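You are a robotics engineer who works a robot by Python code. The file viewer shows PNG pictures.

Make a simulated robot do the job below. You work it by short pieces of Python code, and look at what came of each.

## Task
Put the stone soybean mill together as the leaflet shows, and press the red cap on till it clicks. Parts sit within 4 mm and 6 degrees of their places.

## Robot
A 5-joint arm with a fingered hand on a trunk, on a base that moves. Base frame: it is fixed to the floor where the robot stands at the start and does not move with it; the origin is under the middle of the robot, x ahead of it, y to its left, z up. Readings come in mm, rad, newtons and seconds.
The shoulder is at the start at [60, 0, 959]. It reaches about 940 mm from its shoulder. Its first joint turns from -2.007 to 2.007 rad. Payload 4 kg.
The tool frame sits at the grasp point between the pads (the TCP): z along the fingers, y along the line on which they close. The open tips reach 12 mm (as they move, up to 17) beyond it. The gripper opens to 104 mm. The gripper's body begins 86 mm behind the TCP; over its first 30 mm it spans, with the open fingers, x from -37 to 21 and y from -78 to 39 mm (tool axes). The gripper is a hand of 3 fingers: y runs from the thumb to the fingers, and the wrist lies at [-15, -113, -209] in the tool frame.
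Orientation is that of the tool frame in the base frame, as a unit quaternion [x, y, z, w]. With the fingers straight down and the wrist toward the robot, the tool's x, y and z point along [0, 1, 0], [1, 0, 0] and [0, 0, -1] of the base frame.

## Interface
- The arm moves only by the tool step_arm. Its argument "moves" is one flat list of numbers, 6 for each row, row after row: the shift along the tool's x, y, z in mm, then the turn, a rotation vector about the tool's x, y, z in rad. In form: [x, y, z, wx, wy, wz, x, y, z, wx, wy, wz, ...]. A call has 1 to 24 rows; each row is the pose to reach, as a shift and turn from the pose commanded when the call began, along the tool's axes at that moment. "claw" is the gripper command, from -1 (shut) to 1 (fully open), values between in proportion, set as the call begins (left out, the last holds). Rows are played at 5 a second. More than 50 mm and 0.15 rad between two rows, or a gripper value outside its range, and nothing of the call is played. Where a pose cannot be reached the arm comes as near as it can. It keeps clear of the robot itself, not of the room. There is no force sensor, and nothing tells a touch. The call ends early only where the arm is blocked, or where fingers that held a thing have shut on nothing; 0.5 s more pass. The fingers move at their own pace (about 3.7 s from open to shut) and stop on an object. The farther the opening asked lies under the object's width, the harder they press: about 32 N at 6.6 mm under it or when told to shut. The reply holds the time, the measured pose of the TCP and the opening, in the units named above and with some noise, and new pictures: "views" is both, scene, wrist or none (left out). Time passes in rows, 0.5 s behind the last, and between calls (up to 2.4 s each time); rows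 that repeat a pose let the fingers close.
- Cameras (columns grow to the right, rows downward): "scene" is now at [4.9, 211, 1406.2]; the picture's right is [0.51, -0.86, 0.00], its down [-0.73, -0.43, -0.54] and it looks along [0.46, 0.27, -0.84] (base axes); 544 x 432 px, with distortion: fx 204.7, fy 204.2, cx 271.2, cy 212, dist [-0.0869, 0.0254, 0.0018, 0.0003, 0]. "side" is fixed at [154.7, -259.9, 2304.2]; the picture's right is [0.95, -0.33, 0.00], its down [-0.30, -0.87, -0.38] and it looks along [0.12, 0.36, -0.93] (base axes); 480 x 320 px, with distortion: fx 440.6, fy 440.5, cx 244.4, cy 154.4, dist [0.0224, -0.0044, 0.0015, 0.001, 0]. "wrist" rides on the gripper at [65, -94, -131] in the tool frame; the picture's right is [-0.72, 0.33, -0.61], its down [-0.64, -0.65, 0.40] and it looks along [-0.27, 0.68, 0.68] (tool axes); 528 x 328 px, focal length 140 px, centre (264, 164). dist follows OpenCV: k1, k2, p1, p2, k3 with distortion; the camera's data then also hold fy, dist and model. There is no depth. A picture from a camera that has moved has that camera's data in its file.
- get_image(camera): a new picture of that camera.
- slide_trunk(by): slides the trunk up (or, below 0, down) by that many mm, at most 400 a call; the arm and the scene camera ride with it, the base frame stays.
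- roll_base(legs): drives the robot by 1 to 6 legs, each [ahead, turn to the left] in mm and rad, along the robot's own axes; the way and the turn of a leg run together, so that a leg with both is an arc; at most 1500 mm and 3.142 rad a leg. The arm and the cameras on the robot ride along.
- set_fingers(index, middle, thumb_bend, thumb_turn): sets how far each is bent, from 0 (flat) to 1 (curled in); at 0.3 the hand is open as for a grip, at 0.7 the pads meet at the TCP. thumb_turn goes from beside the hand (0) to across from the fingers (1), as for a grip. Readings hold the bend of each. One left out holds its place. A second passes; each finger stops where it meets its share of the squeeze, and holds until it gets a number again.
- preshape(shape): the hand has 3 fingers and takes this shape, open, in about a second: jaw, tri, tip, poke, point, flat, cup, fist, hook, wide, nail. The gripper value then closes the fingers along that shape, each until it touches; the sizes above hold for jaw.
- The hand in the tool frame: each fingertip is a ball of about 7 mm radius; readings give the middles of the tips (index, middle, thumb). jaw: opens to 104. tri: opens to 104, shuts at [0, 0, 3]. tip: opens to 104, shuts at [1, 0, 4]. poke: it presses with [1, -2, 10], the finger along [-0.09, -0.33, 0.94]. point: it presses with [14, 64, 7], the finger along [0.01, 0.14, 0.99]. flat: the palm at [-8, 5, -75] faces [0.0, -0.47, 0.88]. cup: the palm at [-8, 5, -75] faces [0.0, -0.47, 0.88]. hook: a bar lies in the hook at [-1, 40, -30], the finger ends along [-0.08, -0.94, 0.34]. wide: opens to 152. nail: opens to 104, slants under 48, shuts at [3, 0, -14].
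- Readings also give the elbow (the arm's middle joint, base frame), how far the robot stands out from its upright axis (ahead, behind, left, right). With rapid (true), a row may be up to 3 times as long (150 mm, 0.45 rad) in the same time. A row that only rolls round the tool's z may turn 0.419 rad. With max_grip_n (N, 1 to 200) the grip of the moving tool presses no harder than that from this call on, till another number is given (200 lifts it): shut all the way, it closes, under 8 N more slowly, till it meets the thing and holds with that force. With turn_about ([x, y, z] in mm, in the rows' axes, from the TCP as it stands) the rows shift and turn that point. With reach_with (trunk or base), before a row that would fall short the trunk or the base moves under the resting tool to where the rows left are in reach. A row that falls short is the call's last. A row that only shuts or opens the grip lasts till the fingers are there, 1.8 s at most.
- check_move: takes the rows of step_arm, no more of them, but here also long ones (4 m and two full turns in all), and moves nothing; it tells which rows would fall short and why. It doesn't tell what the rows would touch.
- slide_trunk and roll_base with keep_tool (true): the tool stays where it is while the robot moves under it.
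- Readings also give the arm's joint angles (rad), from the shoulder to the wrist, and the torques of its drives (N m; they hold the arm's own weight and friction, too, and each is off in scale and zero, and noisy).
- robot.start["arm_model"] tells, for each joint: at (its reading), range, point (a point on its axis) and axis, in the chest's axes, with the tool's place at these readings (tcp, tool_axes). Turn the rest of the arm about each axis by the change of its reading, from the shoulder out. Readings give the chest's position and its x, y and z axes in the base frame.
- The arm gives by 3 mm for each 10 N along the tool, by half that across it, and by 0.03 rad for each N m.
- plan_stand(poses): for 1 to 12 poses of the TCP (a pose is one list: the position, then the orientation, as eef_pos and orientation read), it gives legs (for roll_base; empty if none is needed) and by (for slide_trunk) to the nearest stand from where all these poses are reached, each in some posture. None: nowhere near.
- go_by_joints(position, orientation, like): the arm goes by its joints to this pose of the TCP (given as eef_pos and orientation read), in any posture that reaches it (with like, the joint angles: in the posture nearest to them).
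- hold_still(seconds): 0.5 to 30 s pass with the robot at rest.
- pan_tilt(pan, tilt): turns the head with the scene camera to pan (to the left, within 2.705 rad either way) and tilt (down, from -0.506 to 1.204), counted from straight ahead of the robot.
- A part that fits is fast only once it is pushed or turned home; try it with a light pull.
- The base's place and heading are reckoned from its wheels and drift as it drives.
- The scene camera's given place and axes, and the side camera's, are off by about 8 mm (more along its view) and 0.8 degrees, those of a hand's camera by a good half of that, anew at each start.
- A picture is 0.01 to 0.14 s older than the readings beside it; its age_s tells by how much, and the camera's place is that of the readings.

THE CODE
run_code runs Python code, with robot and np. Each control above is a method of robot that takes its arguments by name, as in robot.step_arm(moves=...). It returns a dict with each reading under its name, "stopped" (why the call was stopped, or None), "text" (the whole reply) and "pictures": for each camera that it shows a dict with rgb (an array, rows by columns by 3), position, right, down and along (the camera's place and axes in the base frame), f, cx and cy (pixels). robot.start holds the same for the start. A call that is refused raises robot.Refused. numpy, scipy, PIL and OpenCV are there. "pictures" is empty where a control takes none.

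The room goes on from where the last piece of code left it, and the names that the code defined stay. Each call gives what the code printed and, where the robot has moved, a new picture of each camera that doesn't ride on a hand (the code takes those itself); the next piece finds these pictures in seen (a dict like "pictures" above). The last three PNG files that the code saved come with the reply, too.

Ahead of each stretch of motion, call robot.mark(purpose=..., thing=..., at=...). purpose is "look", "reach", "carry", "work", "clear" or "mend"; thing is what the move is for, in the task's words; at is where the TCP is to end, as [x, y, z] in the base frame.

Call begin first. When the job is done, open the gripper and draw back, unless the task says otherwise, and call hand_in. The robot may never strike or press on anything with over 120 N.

Request:
begin()

```text
The code runs in /workdir/runs/start0.
time_s: 0.0
eef_pos: [583.9, -338.0, 1020.4]
orientation: [0.884, 0.467, 0.002, 0.0]
opening: 103.5
shape: jaw
bend: [0.3, 0.3, 0.3, 0.97]
fingertips: [[5.7, 58.1, 3.7], [-10.8, 59.1, 4.0], [0.3, -59.4, 1.6]]
joint angles: [0.597, 0.361, 0.0, 1.412, 0.0, 0.723, 0.002]
joint torques: [-0.43, -15.39, 0.6, -7.66, -0.09, -0.67, -0.08]
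elbow: [189.0, -87.9, 1262.3]
trunk travel left (down, up): [-472.0, 518.0]
robot x, y, heading: [1.5, 0.9, -0.0]
stands out: [647.0, 286.0, 326.0, 397.0]
chest position: [1.3, -0.3, 959.3]
chest axes: [[1.0, 0.0, 0.0], [0.0, 1.0, 0.0], [0.0, 0.0, 1.0]]
head pan, tilt: [0.532, 1.002]
at 0 s; pictures: scene, side
```

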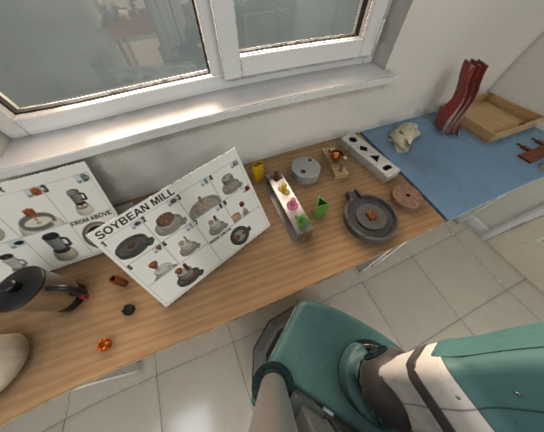

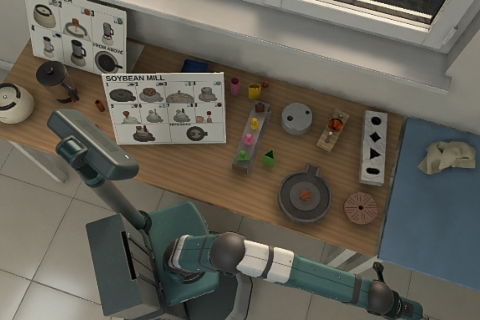

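```python
from PIL import Image
import cv2
print(robot.start.keys())
print(robot.start['text'])
print(robot.start['arm_model'])
P=robot.start['pictures']
for k,v in P.items():
    print(k,{a:(b if a!='rgb' else b.shape) for a,b in v.items()})
def crop(p,box,s,name):
    a=p['rgb'] if isinstance(p,dict) else p
    im=Image.fromarray(a.astype(np.uint8)).crop(box)
    im=im.resize((im.width*s,im.height*s),Image.BICUBIC); im.save(name)
crop(P['side'],(90,60,240,160),8,'a.png')
crop(P['scene'],(75,135,285,315),6,'b.png')
crop(P['side'],(220,70,410,240),6,'c.png')
```

```text
dict_keys(['stopped', 'text', 'time_s', 'eef_pos', 'orientation', 'opening', 'shape', 'bend', 'fingertips', 'joint angles', 'joint torques', 'elbow', 'trunk travel left (down, up)', 'robot x, y, heading', 'stands out', 'chest position', 'chest axes', 'head pan, tilt', 'pictures', 'arm_model'])
time_s: 0.0
eef_pos: [583.9, -338.0, 1020.4]
orientation: [0.884, 0.467, 0.002, 0.0]
opening: 103.5
shape: jaw
bend: [0.3, 0.3, 0.3, 0.97]
fingertips: [[5.7, 58.1, 3.7], [-10.8, 59.1, 4.0], [0.3, -59.4, 1.6]]
joint angles: [0.597, 0.361, 0.0, 1.412, 0.0, 0.723, 0.002]
joint torques: [-0.43, -15.39, 0.6, -7.66, -0.09, -0.67, -0.08]
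elbow: [189.0, -87.9, 1262.3]
trunk travel left (down, up): [-472.0, 518.0]
robot x, y, heading: [1.5, 0.9, -0.0]
stands out: [647.0, 286.0, 326.0, 397.0]
chest position: [1.3, -0.3, 959.3]
chest axes: [[1.0, 0.0, 0.0], [0.0, 1.0, 0.0], [0.0, 0.0, 1.0]]
head pan, tilt: [0.532, 1.002]
{'at': [0.59743, 0.36146, 0.0, 1.41145, 0.0, 0.72292, 0.00227], 'range': [[-1.95477, 1.95477], [-0.31416, 2.70526], [0.0, 0.0], [0.03491, 2.56563], [0.0, 0.0], [-2.00713, 2.00713], [-3.00197, 3.00197]], 'point': [[60.0, 0.0, -99.9], [60.0, 0.0, 0.1], [89.7, -20.2, 95.3], [188.1, -87.2, 304.3], [286.2, -153.9, 318.1], [481.5, -286.8, 269.8], [516.4, -310.5, 213.9]], 'axis': [[0.0, 0.0, -1.0], [0.5625, 0.8268, 0.0], [0.0, 0.0, 0.0], [0.5625, 0.8268, 0.0], [0.0, 0.0, 0.0], [0.5625, 0.8268, 0.0], [0.4977, -0.3385, -0.7986]], 'slides': [False, False, False, False, False, False, False], 'tcp': [583.9, -338.1, 60.6], 'tool_axes': [[0.5639, 0.8258, 0.0013], [0.8258, -0.5639, 0.0001], [0.0008, 0.0011, -1.0]]}
scene {'position': array([   4.9,  211. , 1406.2]), 'right': array([ 0.5068, -0.8621,  0.    ]), 'down': array([-0.7263, -0.427 , -0.5386]), 'along': array([ 0.4643,  0.273 , -0.8426]), 'f': 204.7, 'cx': 271.2, 'cy': 212.0, 'fy': 204.2, 'dist': array([-0.0869,  0.0254,  0.0018,  0.0003,  0.    ]), 'model': 'radial', 'age_s': 0.038, 'rgb': (432, 544, 3)}
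wrist {'position': array([ 542.3, -231.6, 1150.7]), 'right': array([-0.1358, -0.7788,  0.6125]), 'down': array([-0.9   , -0.1615, -0.405 ]), 'along': array([ 0.4143, -0.6062, -0.6789]), 'f': 139.9, 'cx': 264.0, 'cy': 164.0, 'age_s': 0.044, 'rgb': (328, 528, 3)}
side {'position': array([ 154.7, -259.9, 2304.2]), 'right': array([ 0.9454, -0.3259,  0.    ]), 'down': array([-0.3015, -0.8746, -0.3798]), 'along': array([ 0.1238,  0.3591, -0.9251]), 'f': 440.6, 'cx': 244.4, 'cy': 154.4, 'fy': 440.5, 'dist': array([ 0.0224, -0.0044,  0.0015,  0.001 ,  0.    ]), 'model': 'radial', 'age_s': 0.078, 'rgb': (320, 480, 3)}
at 0 s; pictures: a.png, b.png, c.png
```

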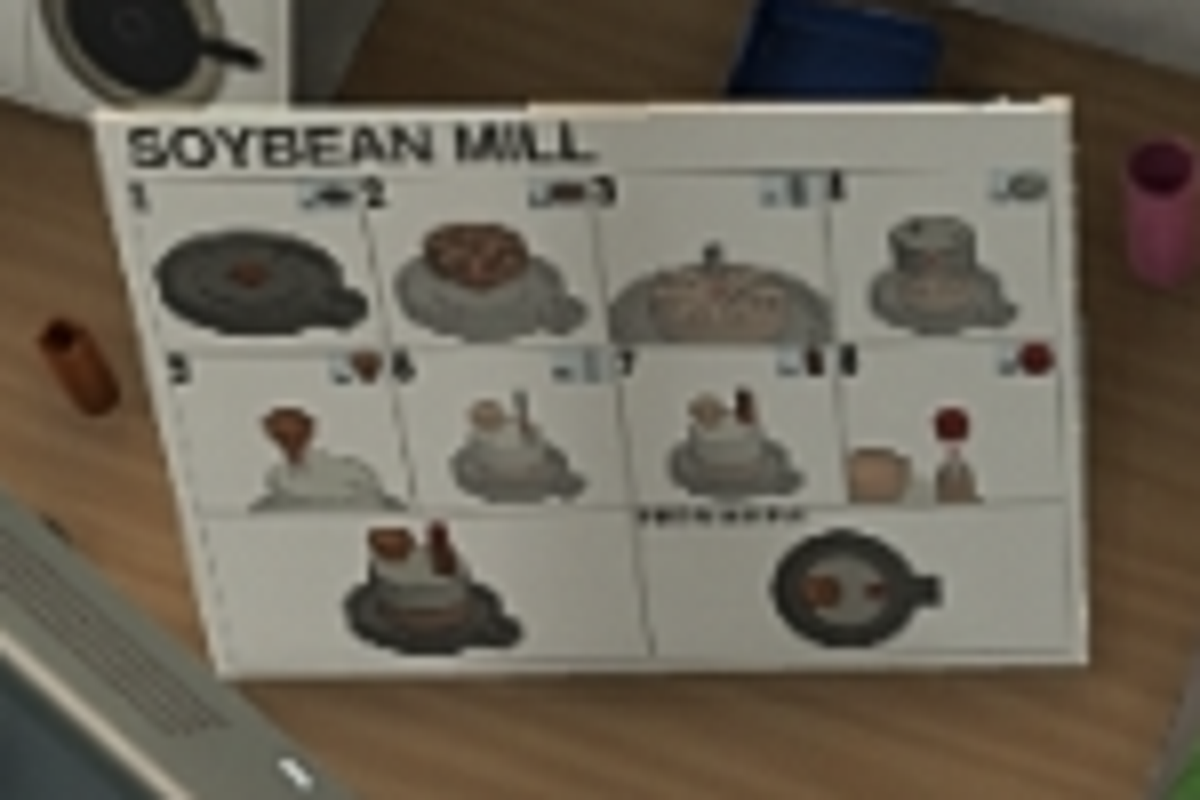

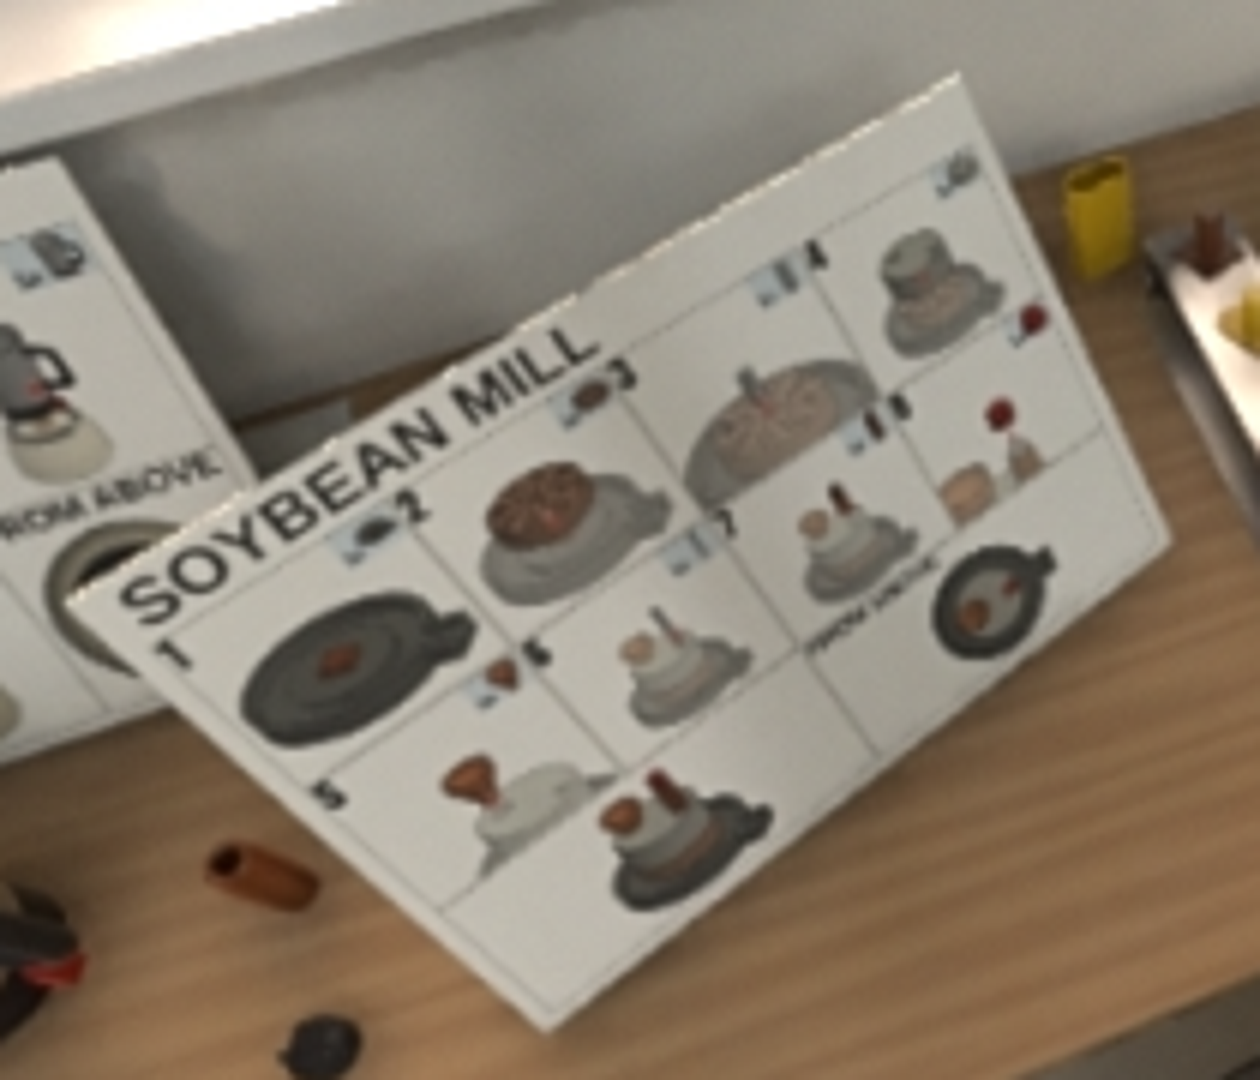

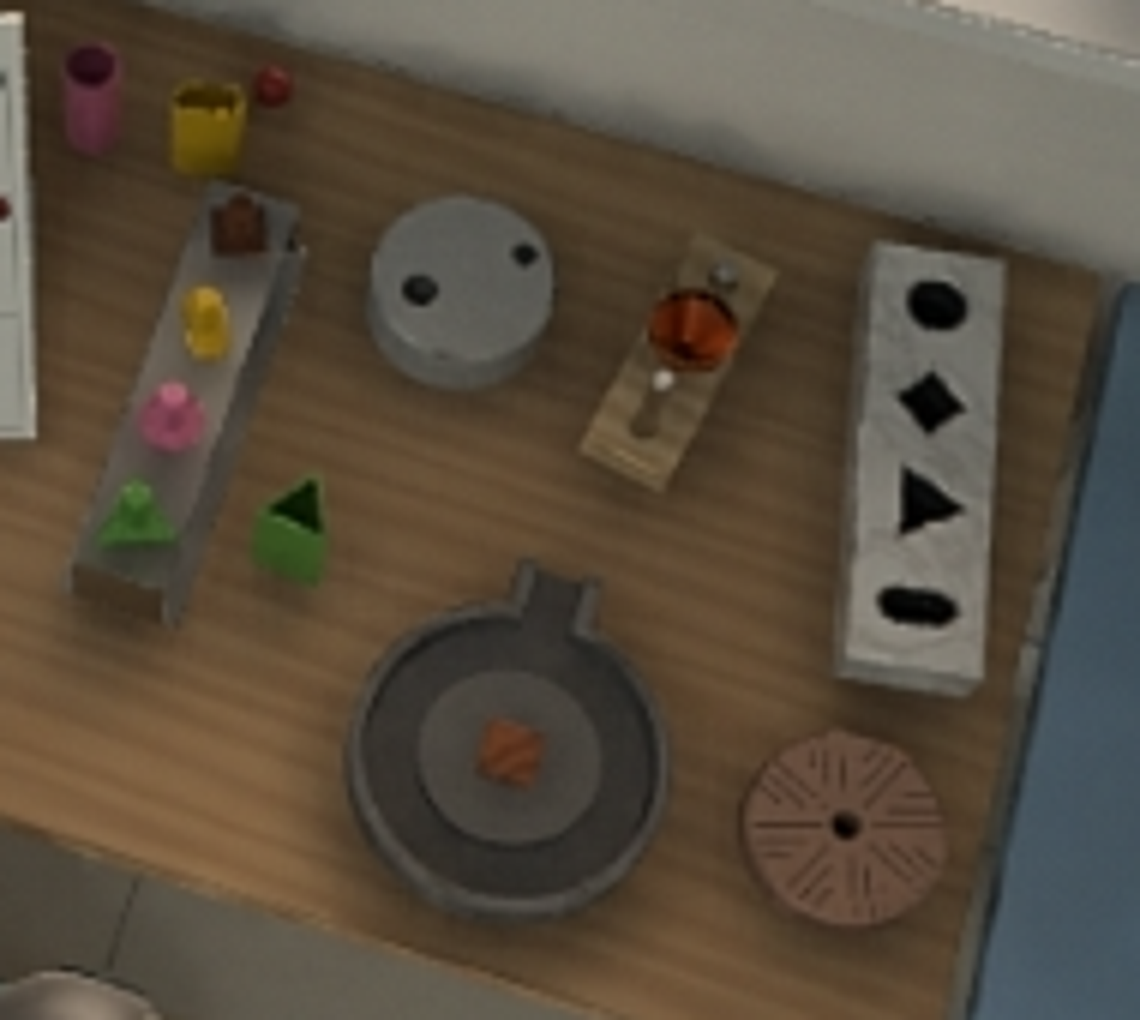

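```python
def avg(cam,n=8):
    L=[];p=None
    for i in range(n):
        r=robot.get_image(camera=cam); p=r['pictures'][cam]; L.append(p['rgb'].astype(float))
    p=dict(p); p['rgb']=np.mean(L,0); p['r']=r
    return p
S0=avg('side',10); C0=avg('scene',10); W0=avg('wrist',4)
print(S0['r']['text'])
def crop(p,box,s,name,gain=1.0,gamma=1.0):
    a=p['rgb'] if isinstance(p,dict) else p
    a=np.clip(255*(np.clip(a.astype(float)*gain/255,0,1))**gamma,0,255)
    x0,y0,x1,y1=box
    im=Image.fromarray(a.astype(np.uint8)).crop(box)
    im=im.resize((im.width*s,im.height*s),Image.LANCZOS); im.save(name); return im
crop(S0,(0,0,480,320),3,'a.png',1.3)
crop(C0,(230,110,450,260),6,'b.png',1.1)
crop(W0,(0,0,528,328),2,'c.png')
```

```text
taken
at 0 s; pictures: a.png, b.png, c.png
```

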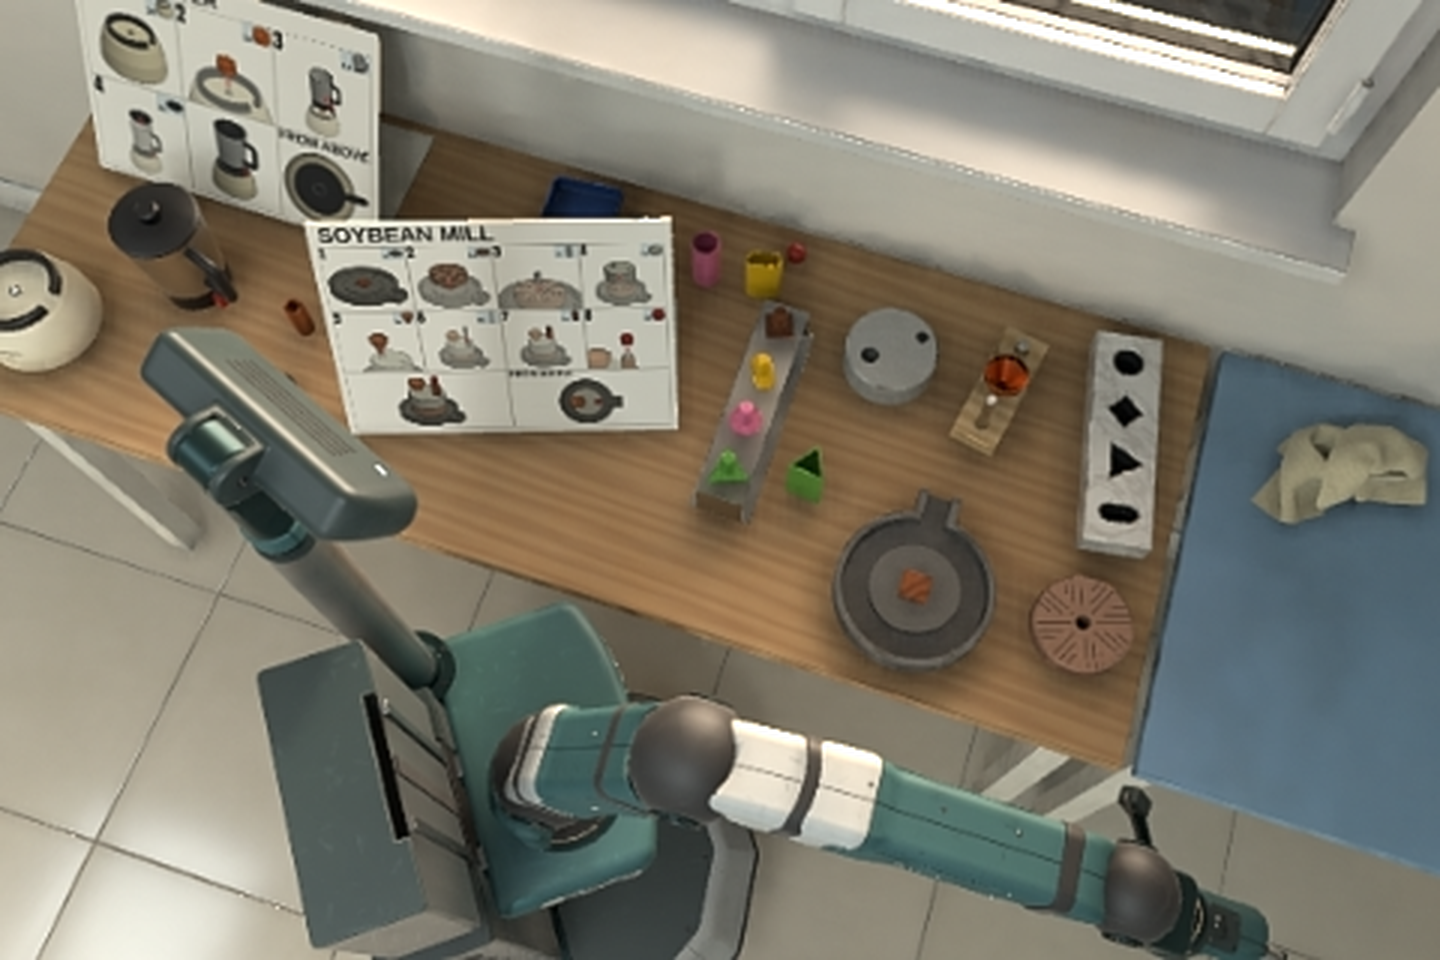

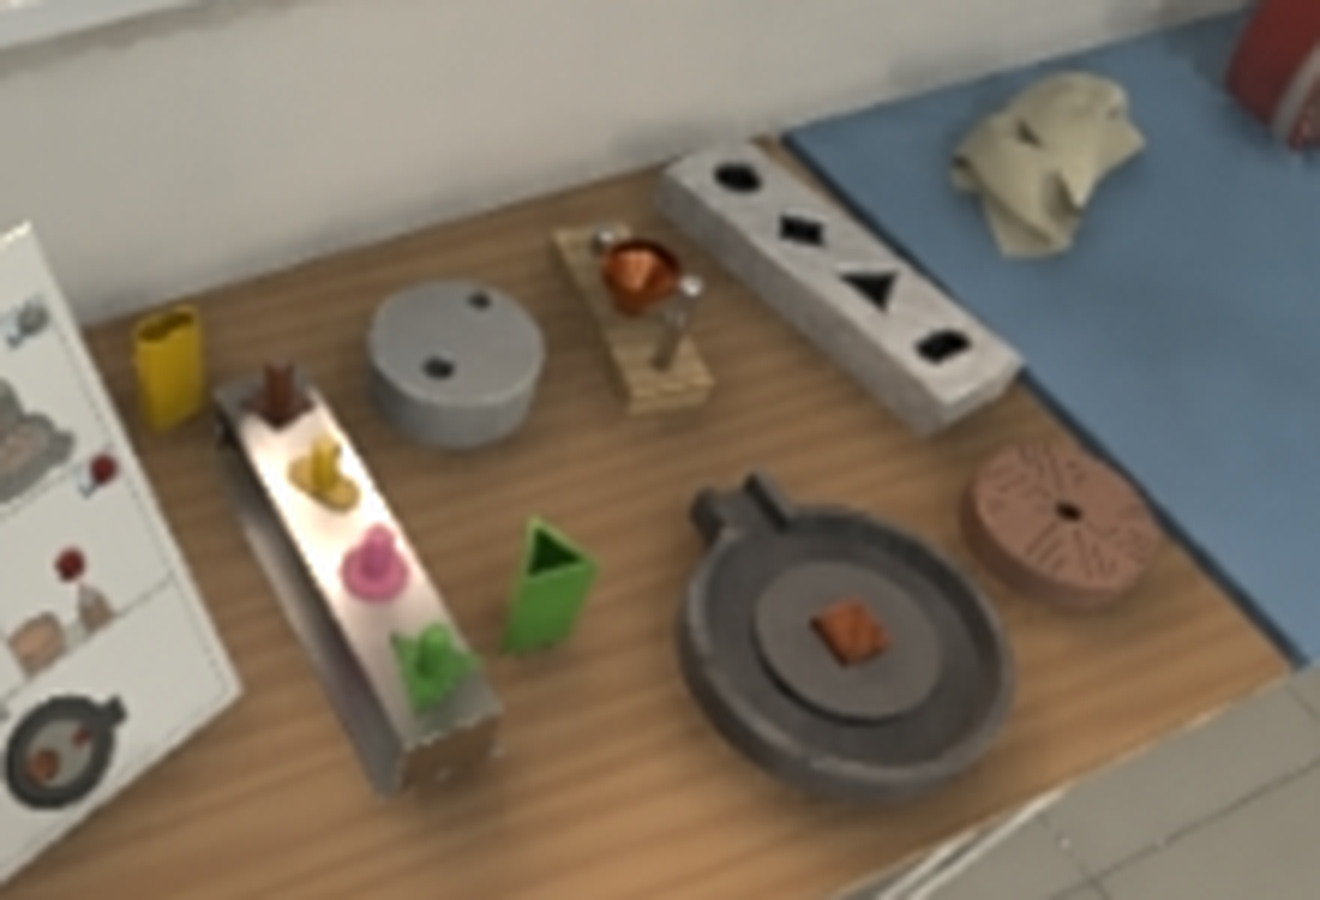

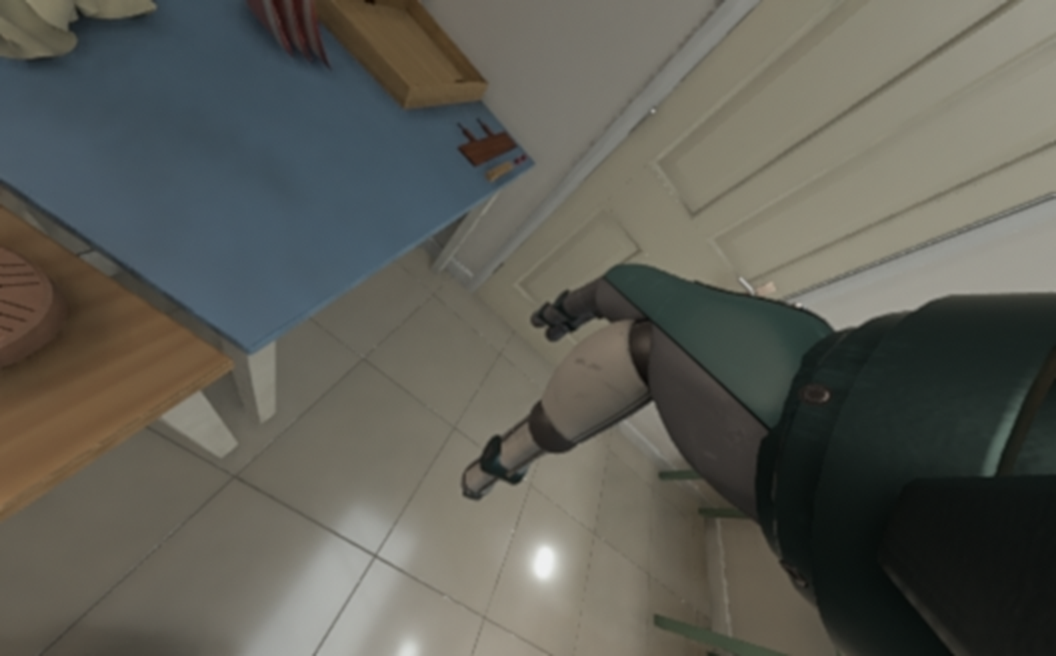

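```python
from scipy.spatial.transform import Rotation as Rot
from scipy.optimize import least_squares
np.set_printoptions(precision=3,suppress=True,linewidth=160)
def camR(p):
    M=np.array([p['right'],p['down'],p['along']],float); U,_,V=np.linalg.svd(M); return U@V
def Kd(p):
    return np.array([[p['f'],0,p['cx']],[0,p.get('fy',p['f']),p['cy']],[0,0,1.]]), np.array(p.get('dist',np.zeros(5)),float)
def proj(p,X):
    X=np.asarray(X,float); sh=X.shape[:-1]
    c=(X.reshape(-1,3)-p['position'])@camR(p).T
    x=c[:,0]/c[:,2]; y=c[:,1]/c[:,2]
    K,d=Kd(p); r2=x*x+y*y; k=1+d[0]*r2+d[1]*r2*r2+d[4]*r2**3
    xd=x*k+2*d[2]*x*y+d[3]*(r2+2*x*x); yd=y*k+d[2]*(r2+2*y*y)+2*d[3]*x*y
    return np.stack([K[0,0]*xd+K[0,2],K[1,1]*yd+K[1,2]],-1).reshape(sh+(2,))
def ray(p,uv):
    K,d=Kd(p)
    n=cv2.undistortPointsIter(np.array(uv,float).reshape(1,1,2),K,d,None,None,(3,100,1e-9)).ravel()
    v=camR(p).T@np.array([n[0],n[1],1.]); return v/np.linalg.norm(v)
def atz(p,uv,z):
    v=ray(p,uv); return p['position']+v*(z-p['position'][2])/v[2]
def tri(obs):
    A=np.zeros((3,3));b=np.zeros(3)
    for p,uv in obs:
        v=ray(p,uv);M=np.eye(3)-np.outer(v,v);A+=M;b+=M@p['position']
    X=np.linalg.solve(A,b)
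    return X,[np.linalg.norm(np.cross(X-p['position'],ray(p,uv))) for p,uv in obs]
def cp(box,s,u,v): return (box[0]+u/s-0.5,box[1]+v/s-0.5)
bs=(220,70);bc=(230,110)
pts={'bedhole':((845,825),(1068,511)),'boss':((511,752),(852,628)),'runhop':((420,290),(438,368)),'runrod':((524,254),(480,300)),
'rodtop':((663,380),(691,287)),'pintop':((724,272),(605,238)),'hopper':((694,328),(641,265)),'oval':((917,606),(943,346)),'round':((937,304),(737,177)),'sq':((931,402),(801,230))}
for k,(a,b) in pts.items():
    print(k,*tri([(S0,cp(bs,6,*a)),(C0,cp(bc,6,*b))]))
print('table corner',*tri([(S0,cp((0,0),3,1125,770)),(C0,cp(bc,6,1293,670))]))
print('table corner',*tri([(S0,cp((0,0),3,1125,770)),(C0,cp(bc,6,1293,670)),(W0,cp((0,0),2,234,364))]))
print('sleeve top',*tri([(S0,cp((90,60),8,60,335)),(C0,cp((75,135),6,228,860))]))
crop(S0,(100,70,230,150),10,'a.png',1.4)
crop(C0,(105,215,215,300),12,'b.png',1.1)
crop(C0,(185,160,280,255),12,'c.png',1.1)
```

```text
bedhole [670.815  -1.17  806.965] [np.float64(3.465981879818293), np.float64(3.465981879818485)]
boss [501.777 100.541 816.128] [np.float64(3.4826287775655556), np.float64(3.482628777565522)]
runhop [562.02  398.175 816.824] [np.float64(4.616507696779681), np.float64(4.616507696779598)]
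runrod [632.723 399.844 819.444] [np.float64(4.141151840865288), np.float64(4.141151840865127)]
rodtop [662.867 272.263 868.855] [np.float64(3.9858015161434013), np.float64(3.9858015161434195)]
pintop [749.724 350.528 811.343] [np.float64(4.03336522000283), np.float64(4.033365220002968)]
hopper [707.937 312.721 833.605] [np.float64(3.113013982560422), np.float64(3.113013982560494)]
oval [765.396 106.002 816.02 ] [np.float64(3.5934666745141177), np.float64(3.5934666745140715)]
round [865.106 286.167 815.703] [np.float64(2.597405068547387), np.float64(2.5974050685472836)]
sq [832.688 226.124 814.418] [np.float64(2.924860905702773), np.float64(2.9248609057027917)]
table corner [ 655.818 -167.613  771.059] [np.float64(2.8760697605484964), np.float64(2.876069760548442)]
table corner [ 663.425 -172.031  762.771] [np.float64(7.482288648493163), np.float64(2.759518598488475), np.float64(6.351333409414778)]
sleeve top [-130.402  787.767  696.977] [np.float64(0.36814885878290304), np.float64(0.3681488587829178)]
at 0 s; pictures: a.png, b.png, c.png
```

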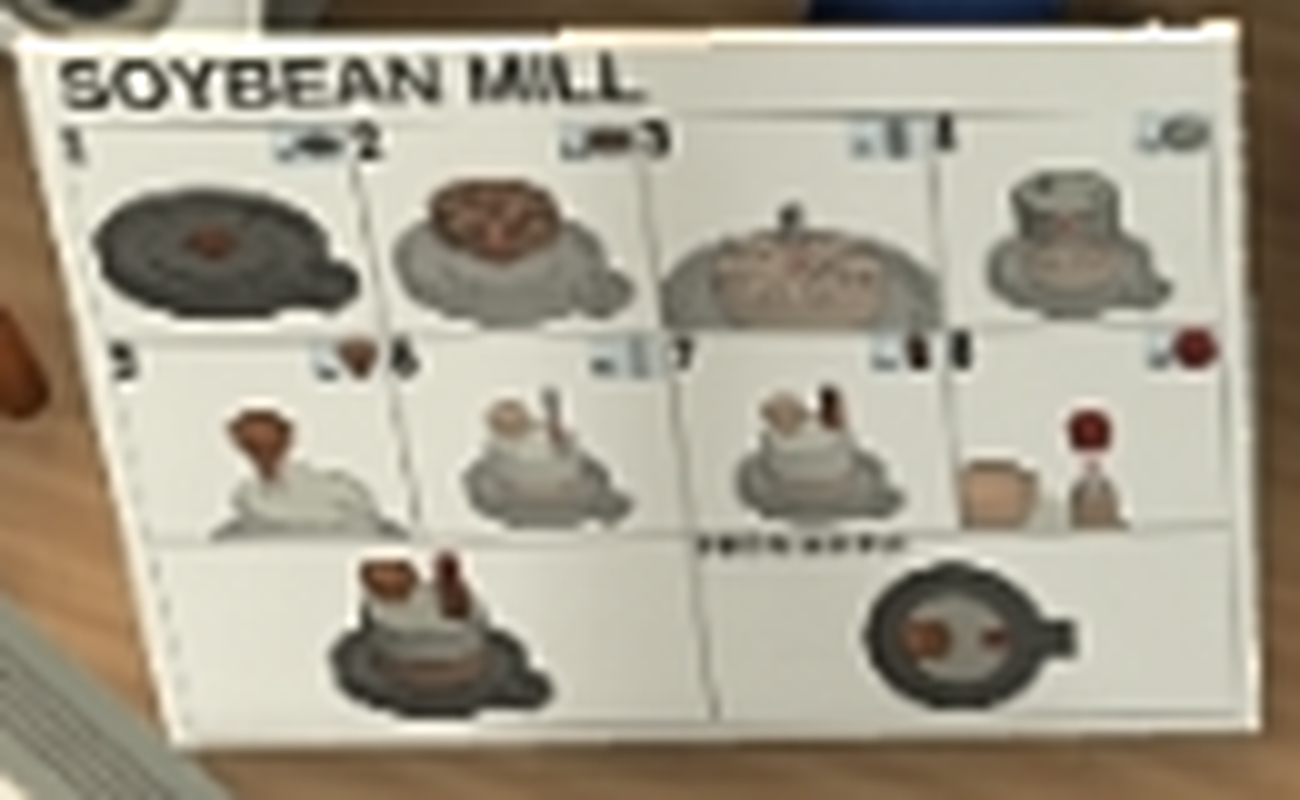

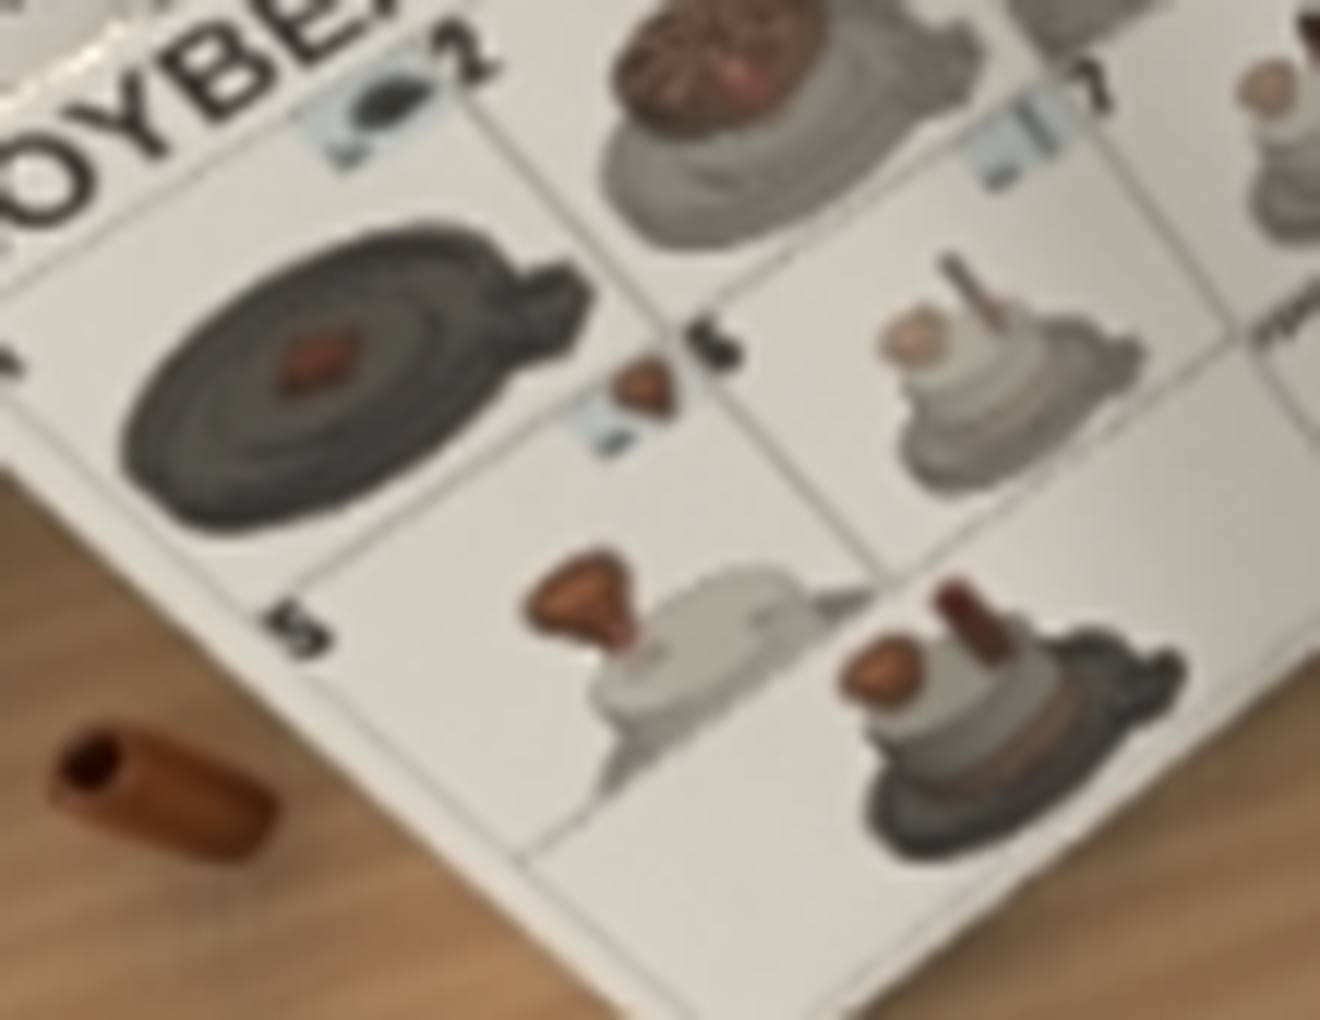

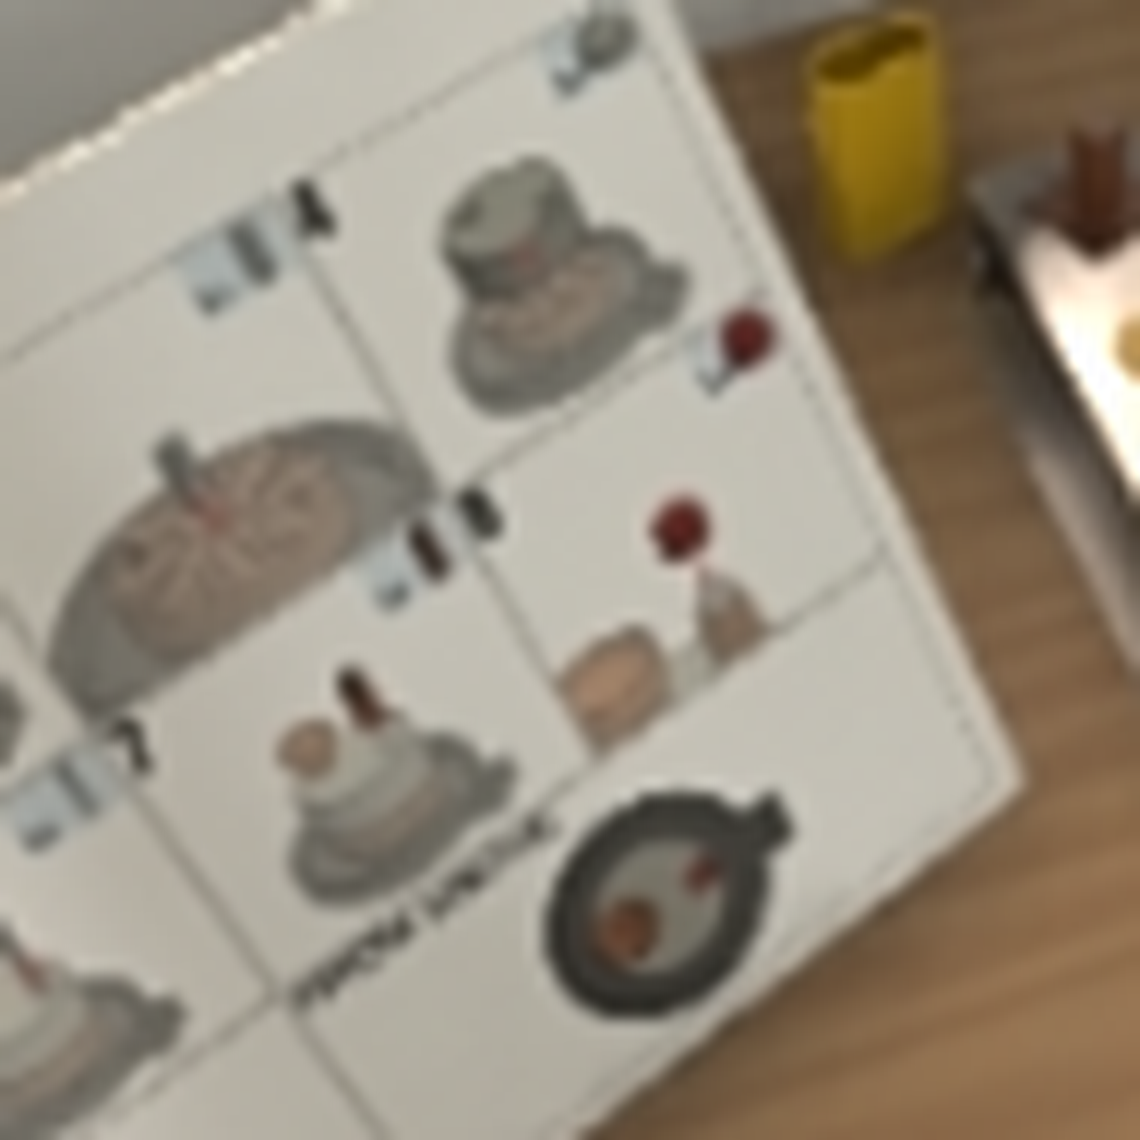

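```python
from PIL import ImageDraw
def topview(p,c,half,z,res=0.25,name=None,gain=1.0,grid=20,gamma=1.0):
    # x right, y up
    if np.isscalar(half): half=(half,half)
    xs=np.arange(-half[0],half[0],res)+c[0]; ys=c[1]-np.arange(-half[1],half[1],res)
    X,Y=np.meshgrid(xs,ys); uv=proj(p,np.stack([X,Y,np.full_like(X,z)],-1)).astype(np.float32)
    a=cv2.remap(p['rgb'].astype(np.float32),uv[...,0],uv[...,1],cv2.INTER_CUBIC)
    a=255*np.clip(a*gain/255,0,1)**gamma
    im=Image.fromarray(a.astype(np.uint8)); d=ImageDraw.Draw(im,'RGBA')
    if grid:
        for x in np.arange(np.ceil(xs[0]/grid)*grid,xs[-1],grid):
            u=(x-xs[0])/res; d.line([(u,0),(u,im.height)],fill=(0,255,255,60)); d.text((u+2,2),'%d'%x,fill=(255,255,0))
        for y in np.arange(np.ceil(ys[-1]/grid)*grid,ys[0],grid):
            v=(ys[0]-y)/res; d.line([(0,v),(im.width,v)],fill=(0,255,255,60)); d.text((2,v+2),'%d'%y,fill=(255,255,0))
    if name: im.save(name)
    return im
def hcat(ims,name):
    W=sum(i.width for i in ims);H=max(i.height for i in ims);o=Image.new('RGB',(W,H));x=0
    for i in ims:o.paste(i,(x,0));x+=i.width
    o.save(name);return o
topview(S0,(300,330),(700,650),770,1.0,'a.png',1.4,100)
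topview(S0,(580,80),(180,140),810,0.25,'b.png',1.6)
topview(S0,(620,400),(180,150),818,0.25,'c.png',1.6)
```

```text
at 0 s; pictures: a.png, b.png, c.png
```

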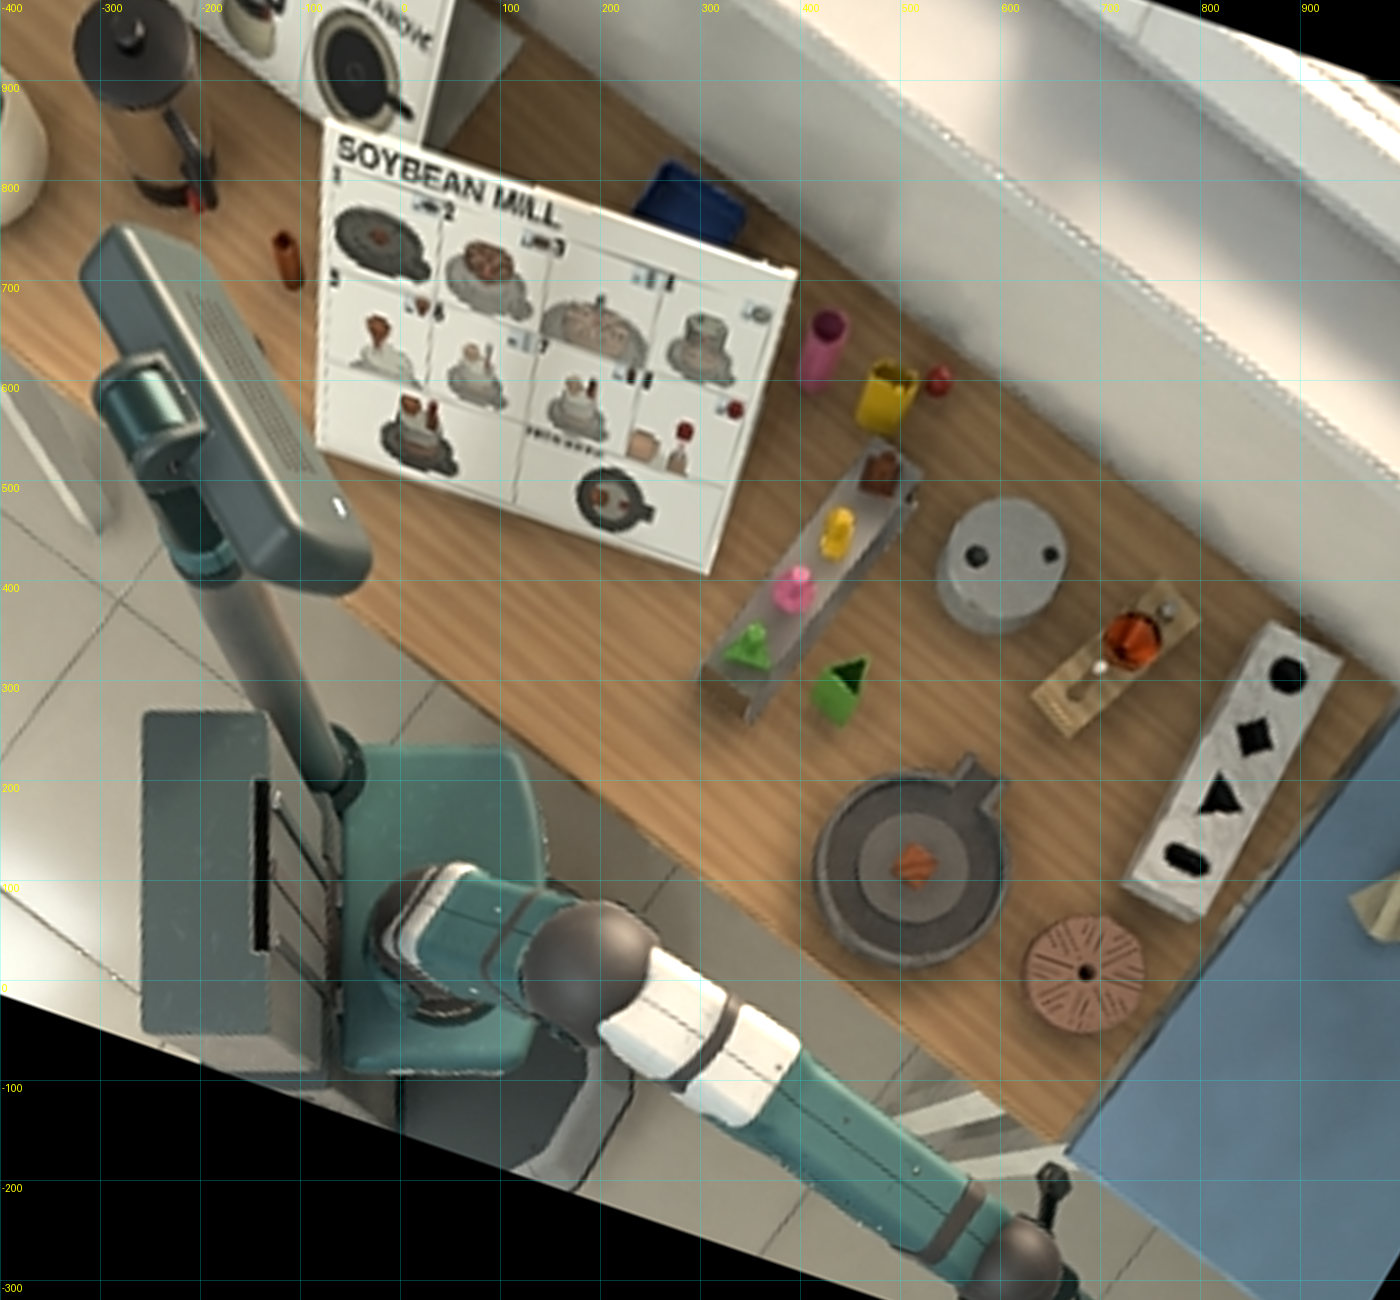

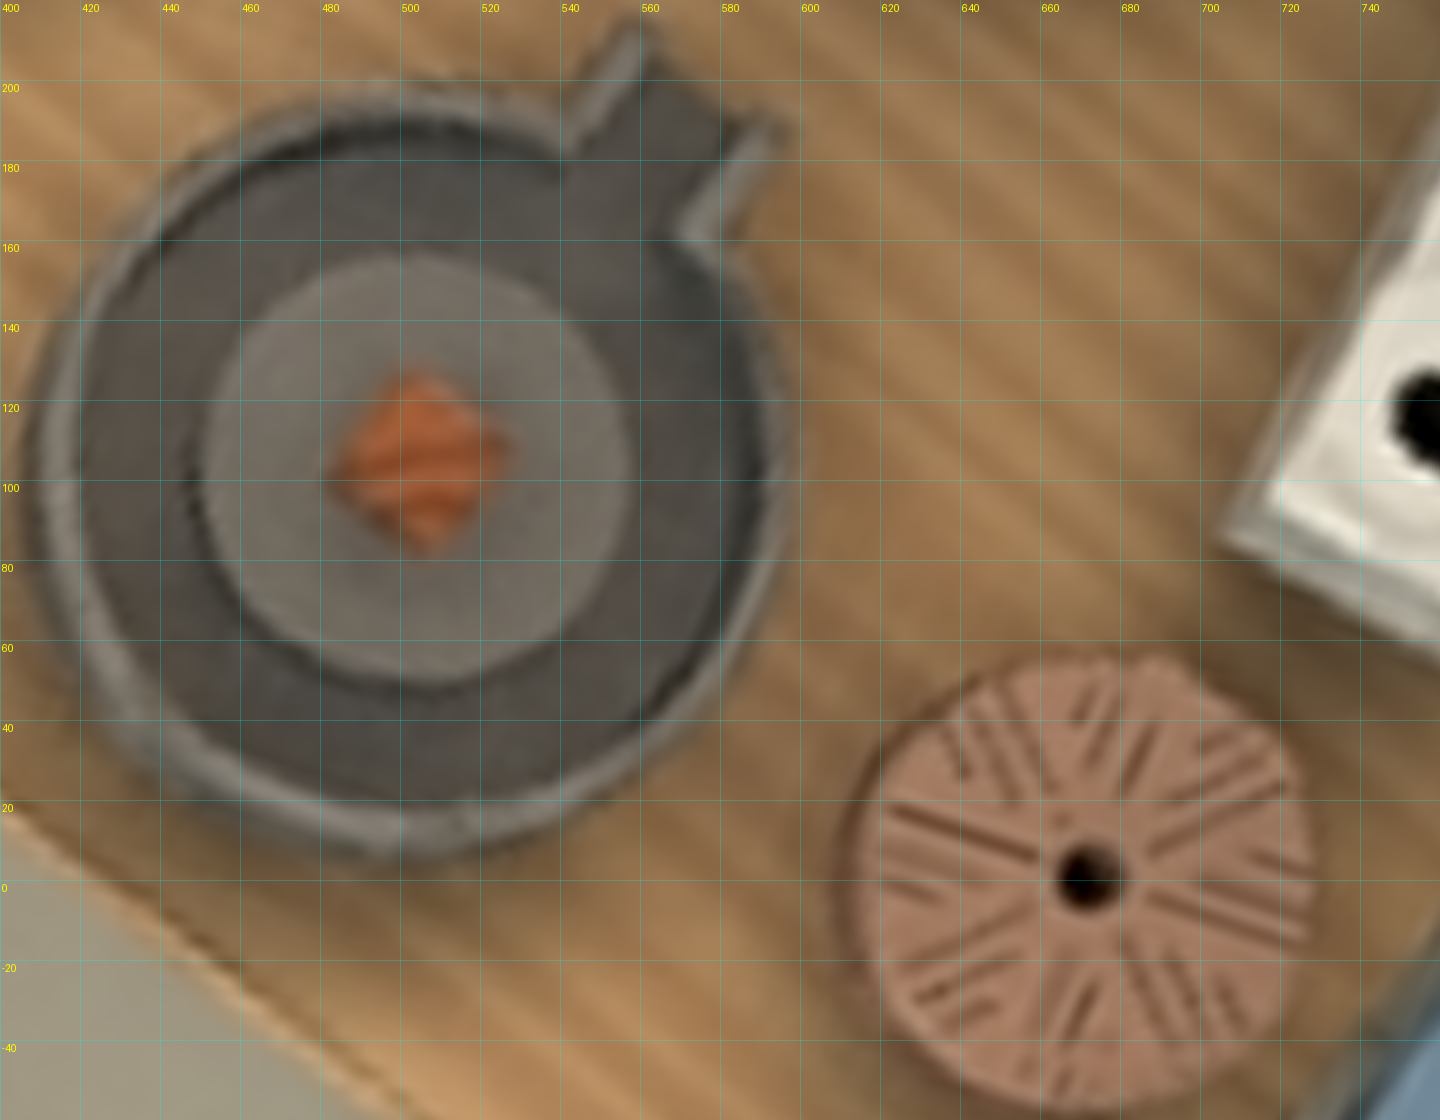

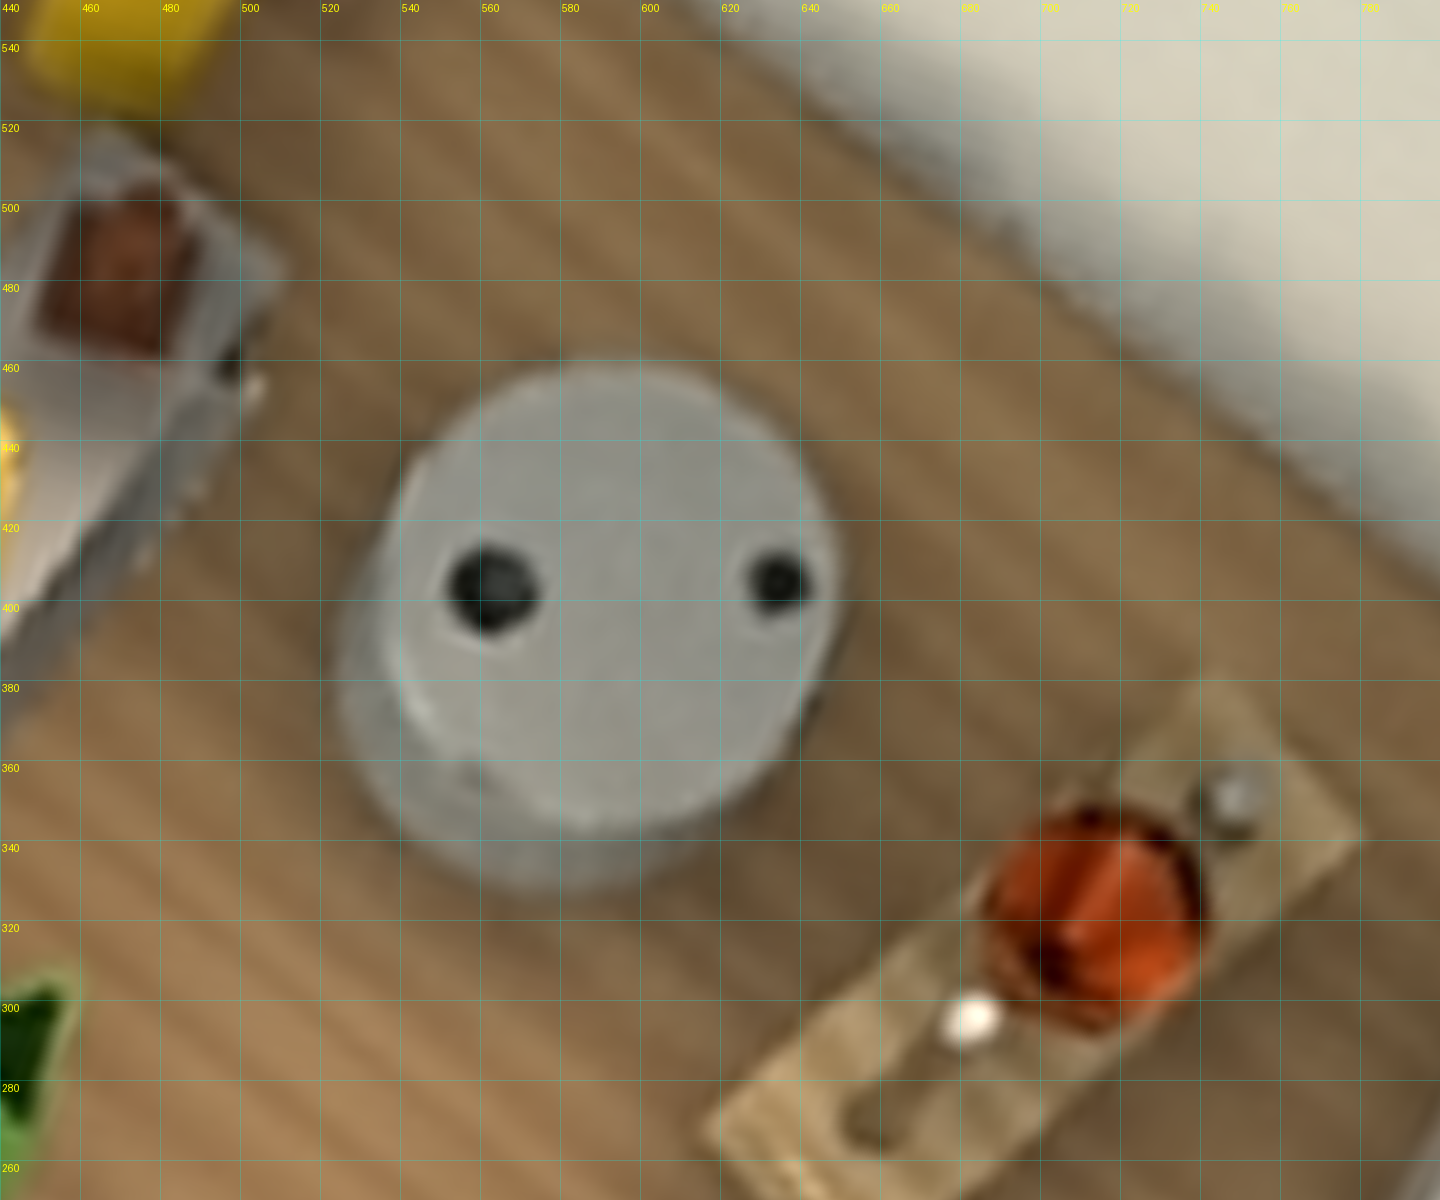

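```python
for i in range(4):
    r=robot.get_image(camera='wrist'); p=r['pictures']['wrist']; print([k for k in r], p['position'],p['right'],p['along'])
def Rdown(th): return np.array([[-np.sin(th),np.cos(th),0],[np.cos(th),np.sin(th),0],[0,0,-1.]]).T
SH=np.array([60.,0.])
def azim(p,sh=None):
    sh=SH if sh is None else sh
    d=np.array(p[:2])-sh; return np.arctan2(d[1],d[0])-np.arcsin(15.4/np.linalg.norm(d))
CMD=[np.array([583.9,-338.05,1020.2]),Rdown(-0.5985)]
def rows_for(poses,base=None):
    p0,R0=CMD if base is None else base
    out=[]
    for p,R in poses:
        out+=list(R0.T@(np.array(p)-p0))+list(Rot.from_matrix(R0.T@R).as_rotvec())
    return [float(x) for x in out]
for p in [(672,0,900),(672,0,790),(503,103,830),(750,351,805),(592,402,800),(535,595,785),(-108,700,810)]:
    r=robot.check_move(moves=rows_for([(p,Rdown(azim(p)))])); print(p,r['text'])
crop(S0,(335,185,385,230),24,'a.png',1.6)
crop(C0,(385,175,430,218),24,'b.png',1.3)
crop(W0,(0,110,50,195),14,'c.png',1.5)
```

```text
['stopped', 'text', 'taken', 'pictures'] [ 542.3 -231.6 1150.7] [-0.136 -0.779  0.613] [ 0.414 -0.606 -0.679]
['stopped', 'text', 'taken', 'pictures'] [ 542.3 -231.6 1150.7] [-0.136 -0.779  0.613] [ 0.414 -0.606 -0.679]
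['stopped', 'text', 'taken', 'pictures'] [ 542.3 -231.6 1150.7] [-0.136 -0.779  0.613] [ 0.414 -0.606 -0.679]
['stopped', 'text', 'taken', 'pictures'] [ 542.3 -231.6 1150.7] [-0.136 -0.779  0.613] [ 0.414 -0.606 -0.679]
(672, 0, 900) every row is in reach
fingertips at the last pose, as now bent (base frame): [[730.0, 5.0, 897.0], [731.0, -12.0, 896.0], [613.0, 2.0, 898.0]]
(672, 0, 790) every row is in reach
fingertips at the last pose, as now bent (base frame): [[731.0, 5.0, 787.0], [731.0, -12.0, 786.0], [613.0, 2.0, 788.0]]
(503, 103, 830) would fall short: row 1 (row 1: the arm can't take that pose from this posture; short by 351.0 mm and 0.611 rad; another posture of the arm reaches the last pose; with reach_with the robot looks for a place from which the rows are in reach)
fingertips at the last pose, as now bent (base frame): [[559.0, 120.0, 827.0], [564.0, 104.0, 826.0], [446.0, 92.0, 828.0]]
(750, 351, 805) every row is in reach
fingertips at the last pose, as now bent (base frame): [[800.0, 382.0, 802.0], [809.0, 367.0, 801.0], [698.0, 325.0, 803.0]]
(592, 402, 800) every row is in reach
fingertips at the last pose, as now bent (base frame): [[636.0, 441.0, 797.0], [647.0, 428.0, 796.0], [545.0, 368.0, 798.0]]
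(535, 595, 785) would fall short: row 1 (row 1: the arm can't take that pose from this posture; short by 569.0 mm and 0.855 rad; another posture of the arm reaches the last pose; with reach_with the robot looks for a place from which the rows are in reach)
fingertips at the last pose, as now bent (base frame): [[568.0, 644.0, 782.0], [582.0, 634.0, 781.0], [498.0, 550.0, 783.0]]
(-108, 700, 810) would fall short: row 1 (row 1: the arm can't take that pose from this posture; short by 1216.0 mm and 2.304 rad; another posture of the arm reaches the last pose; with reach_with the robot looks for a place from which the rows are in reach)
fingertips at the last pose, as now bent (base frame): [[-125.0, 756.0, 807.0], [-109.0, 761.0, 806.0], [-95.0, 643.0, 808.0]]
at 0 s; pictures: scene, side, a.png, b.png, c.png
```

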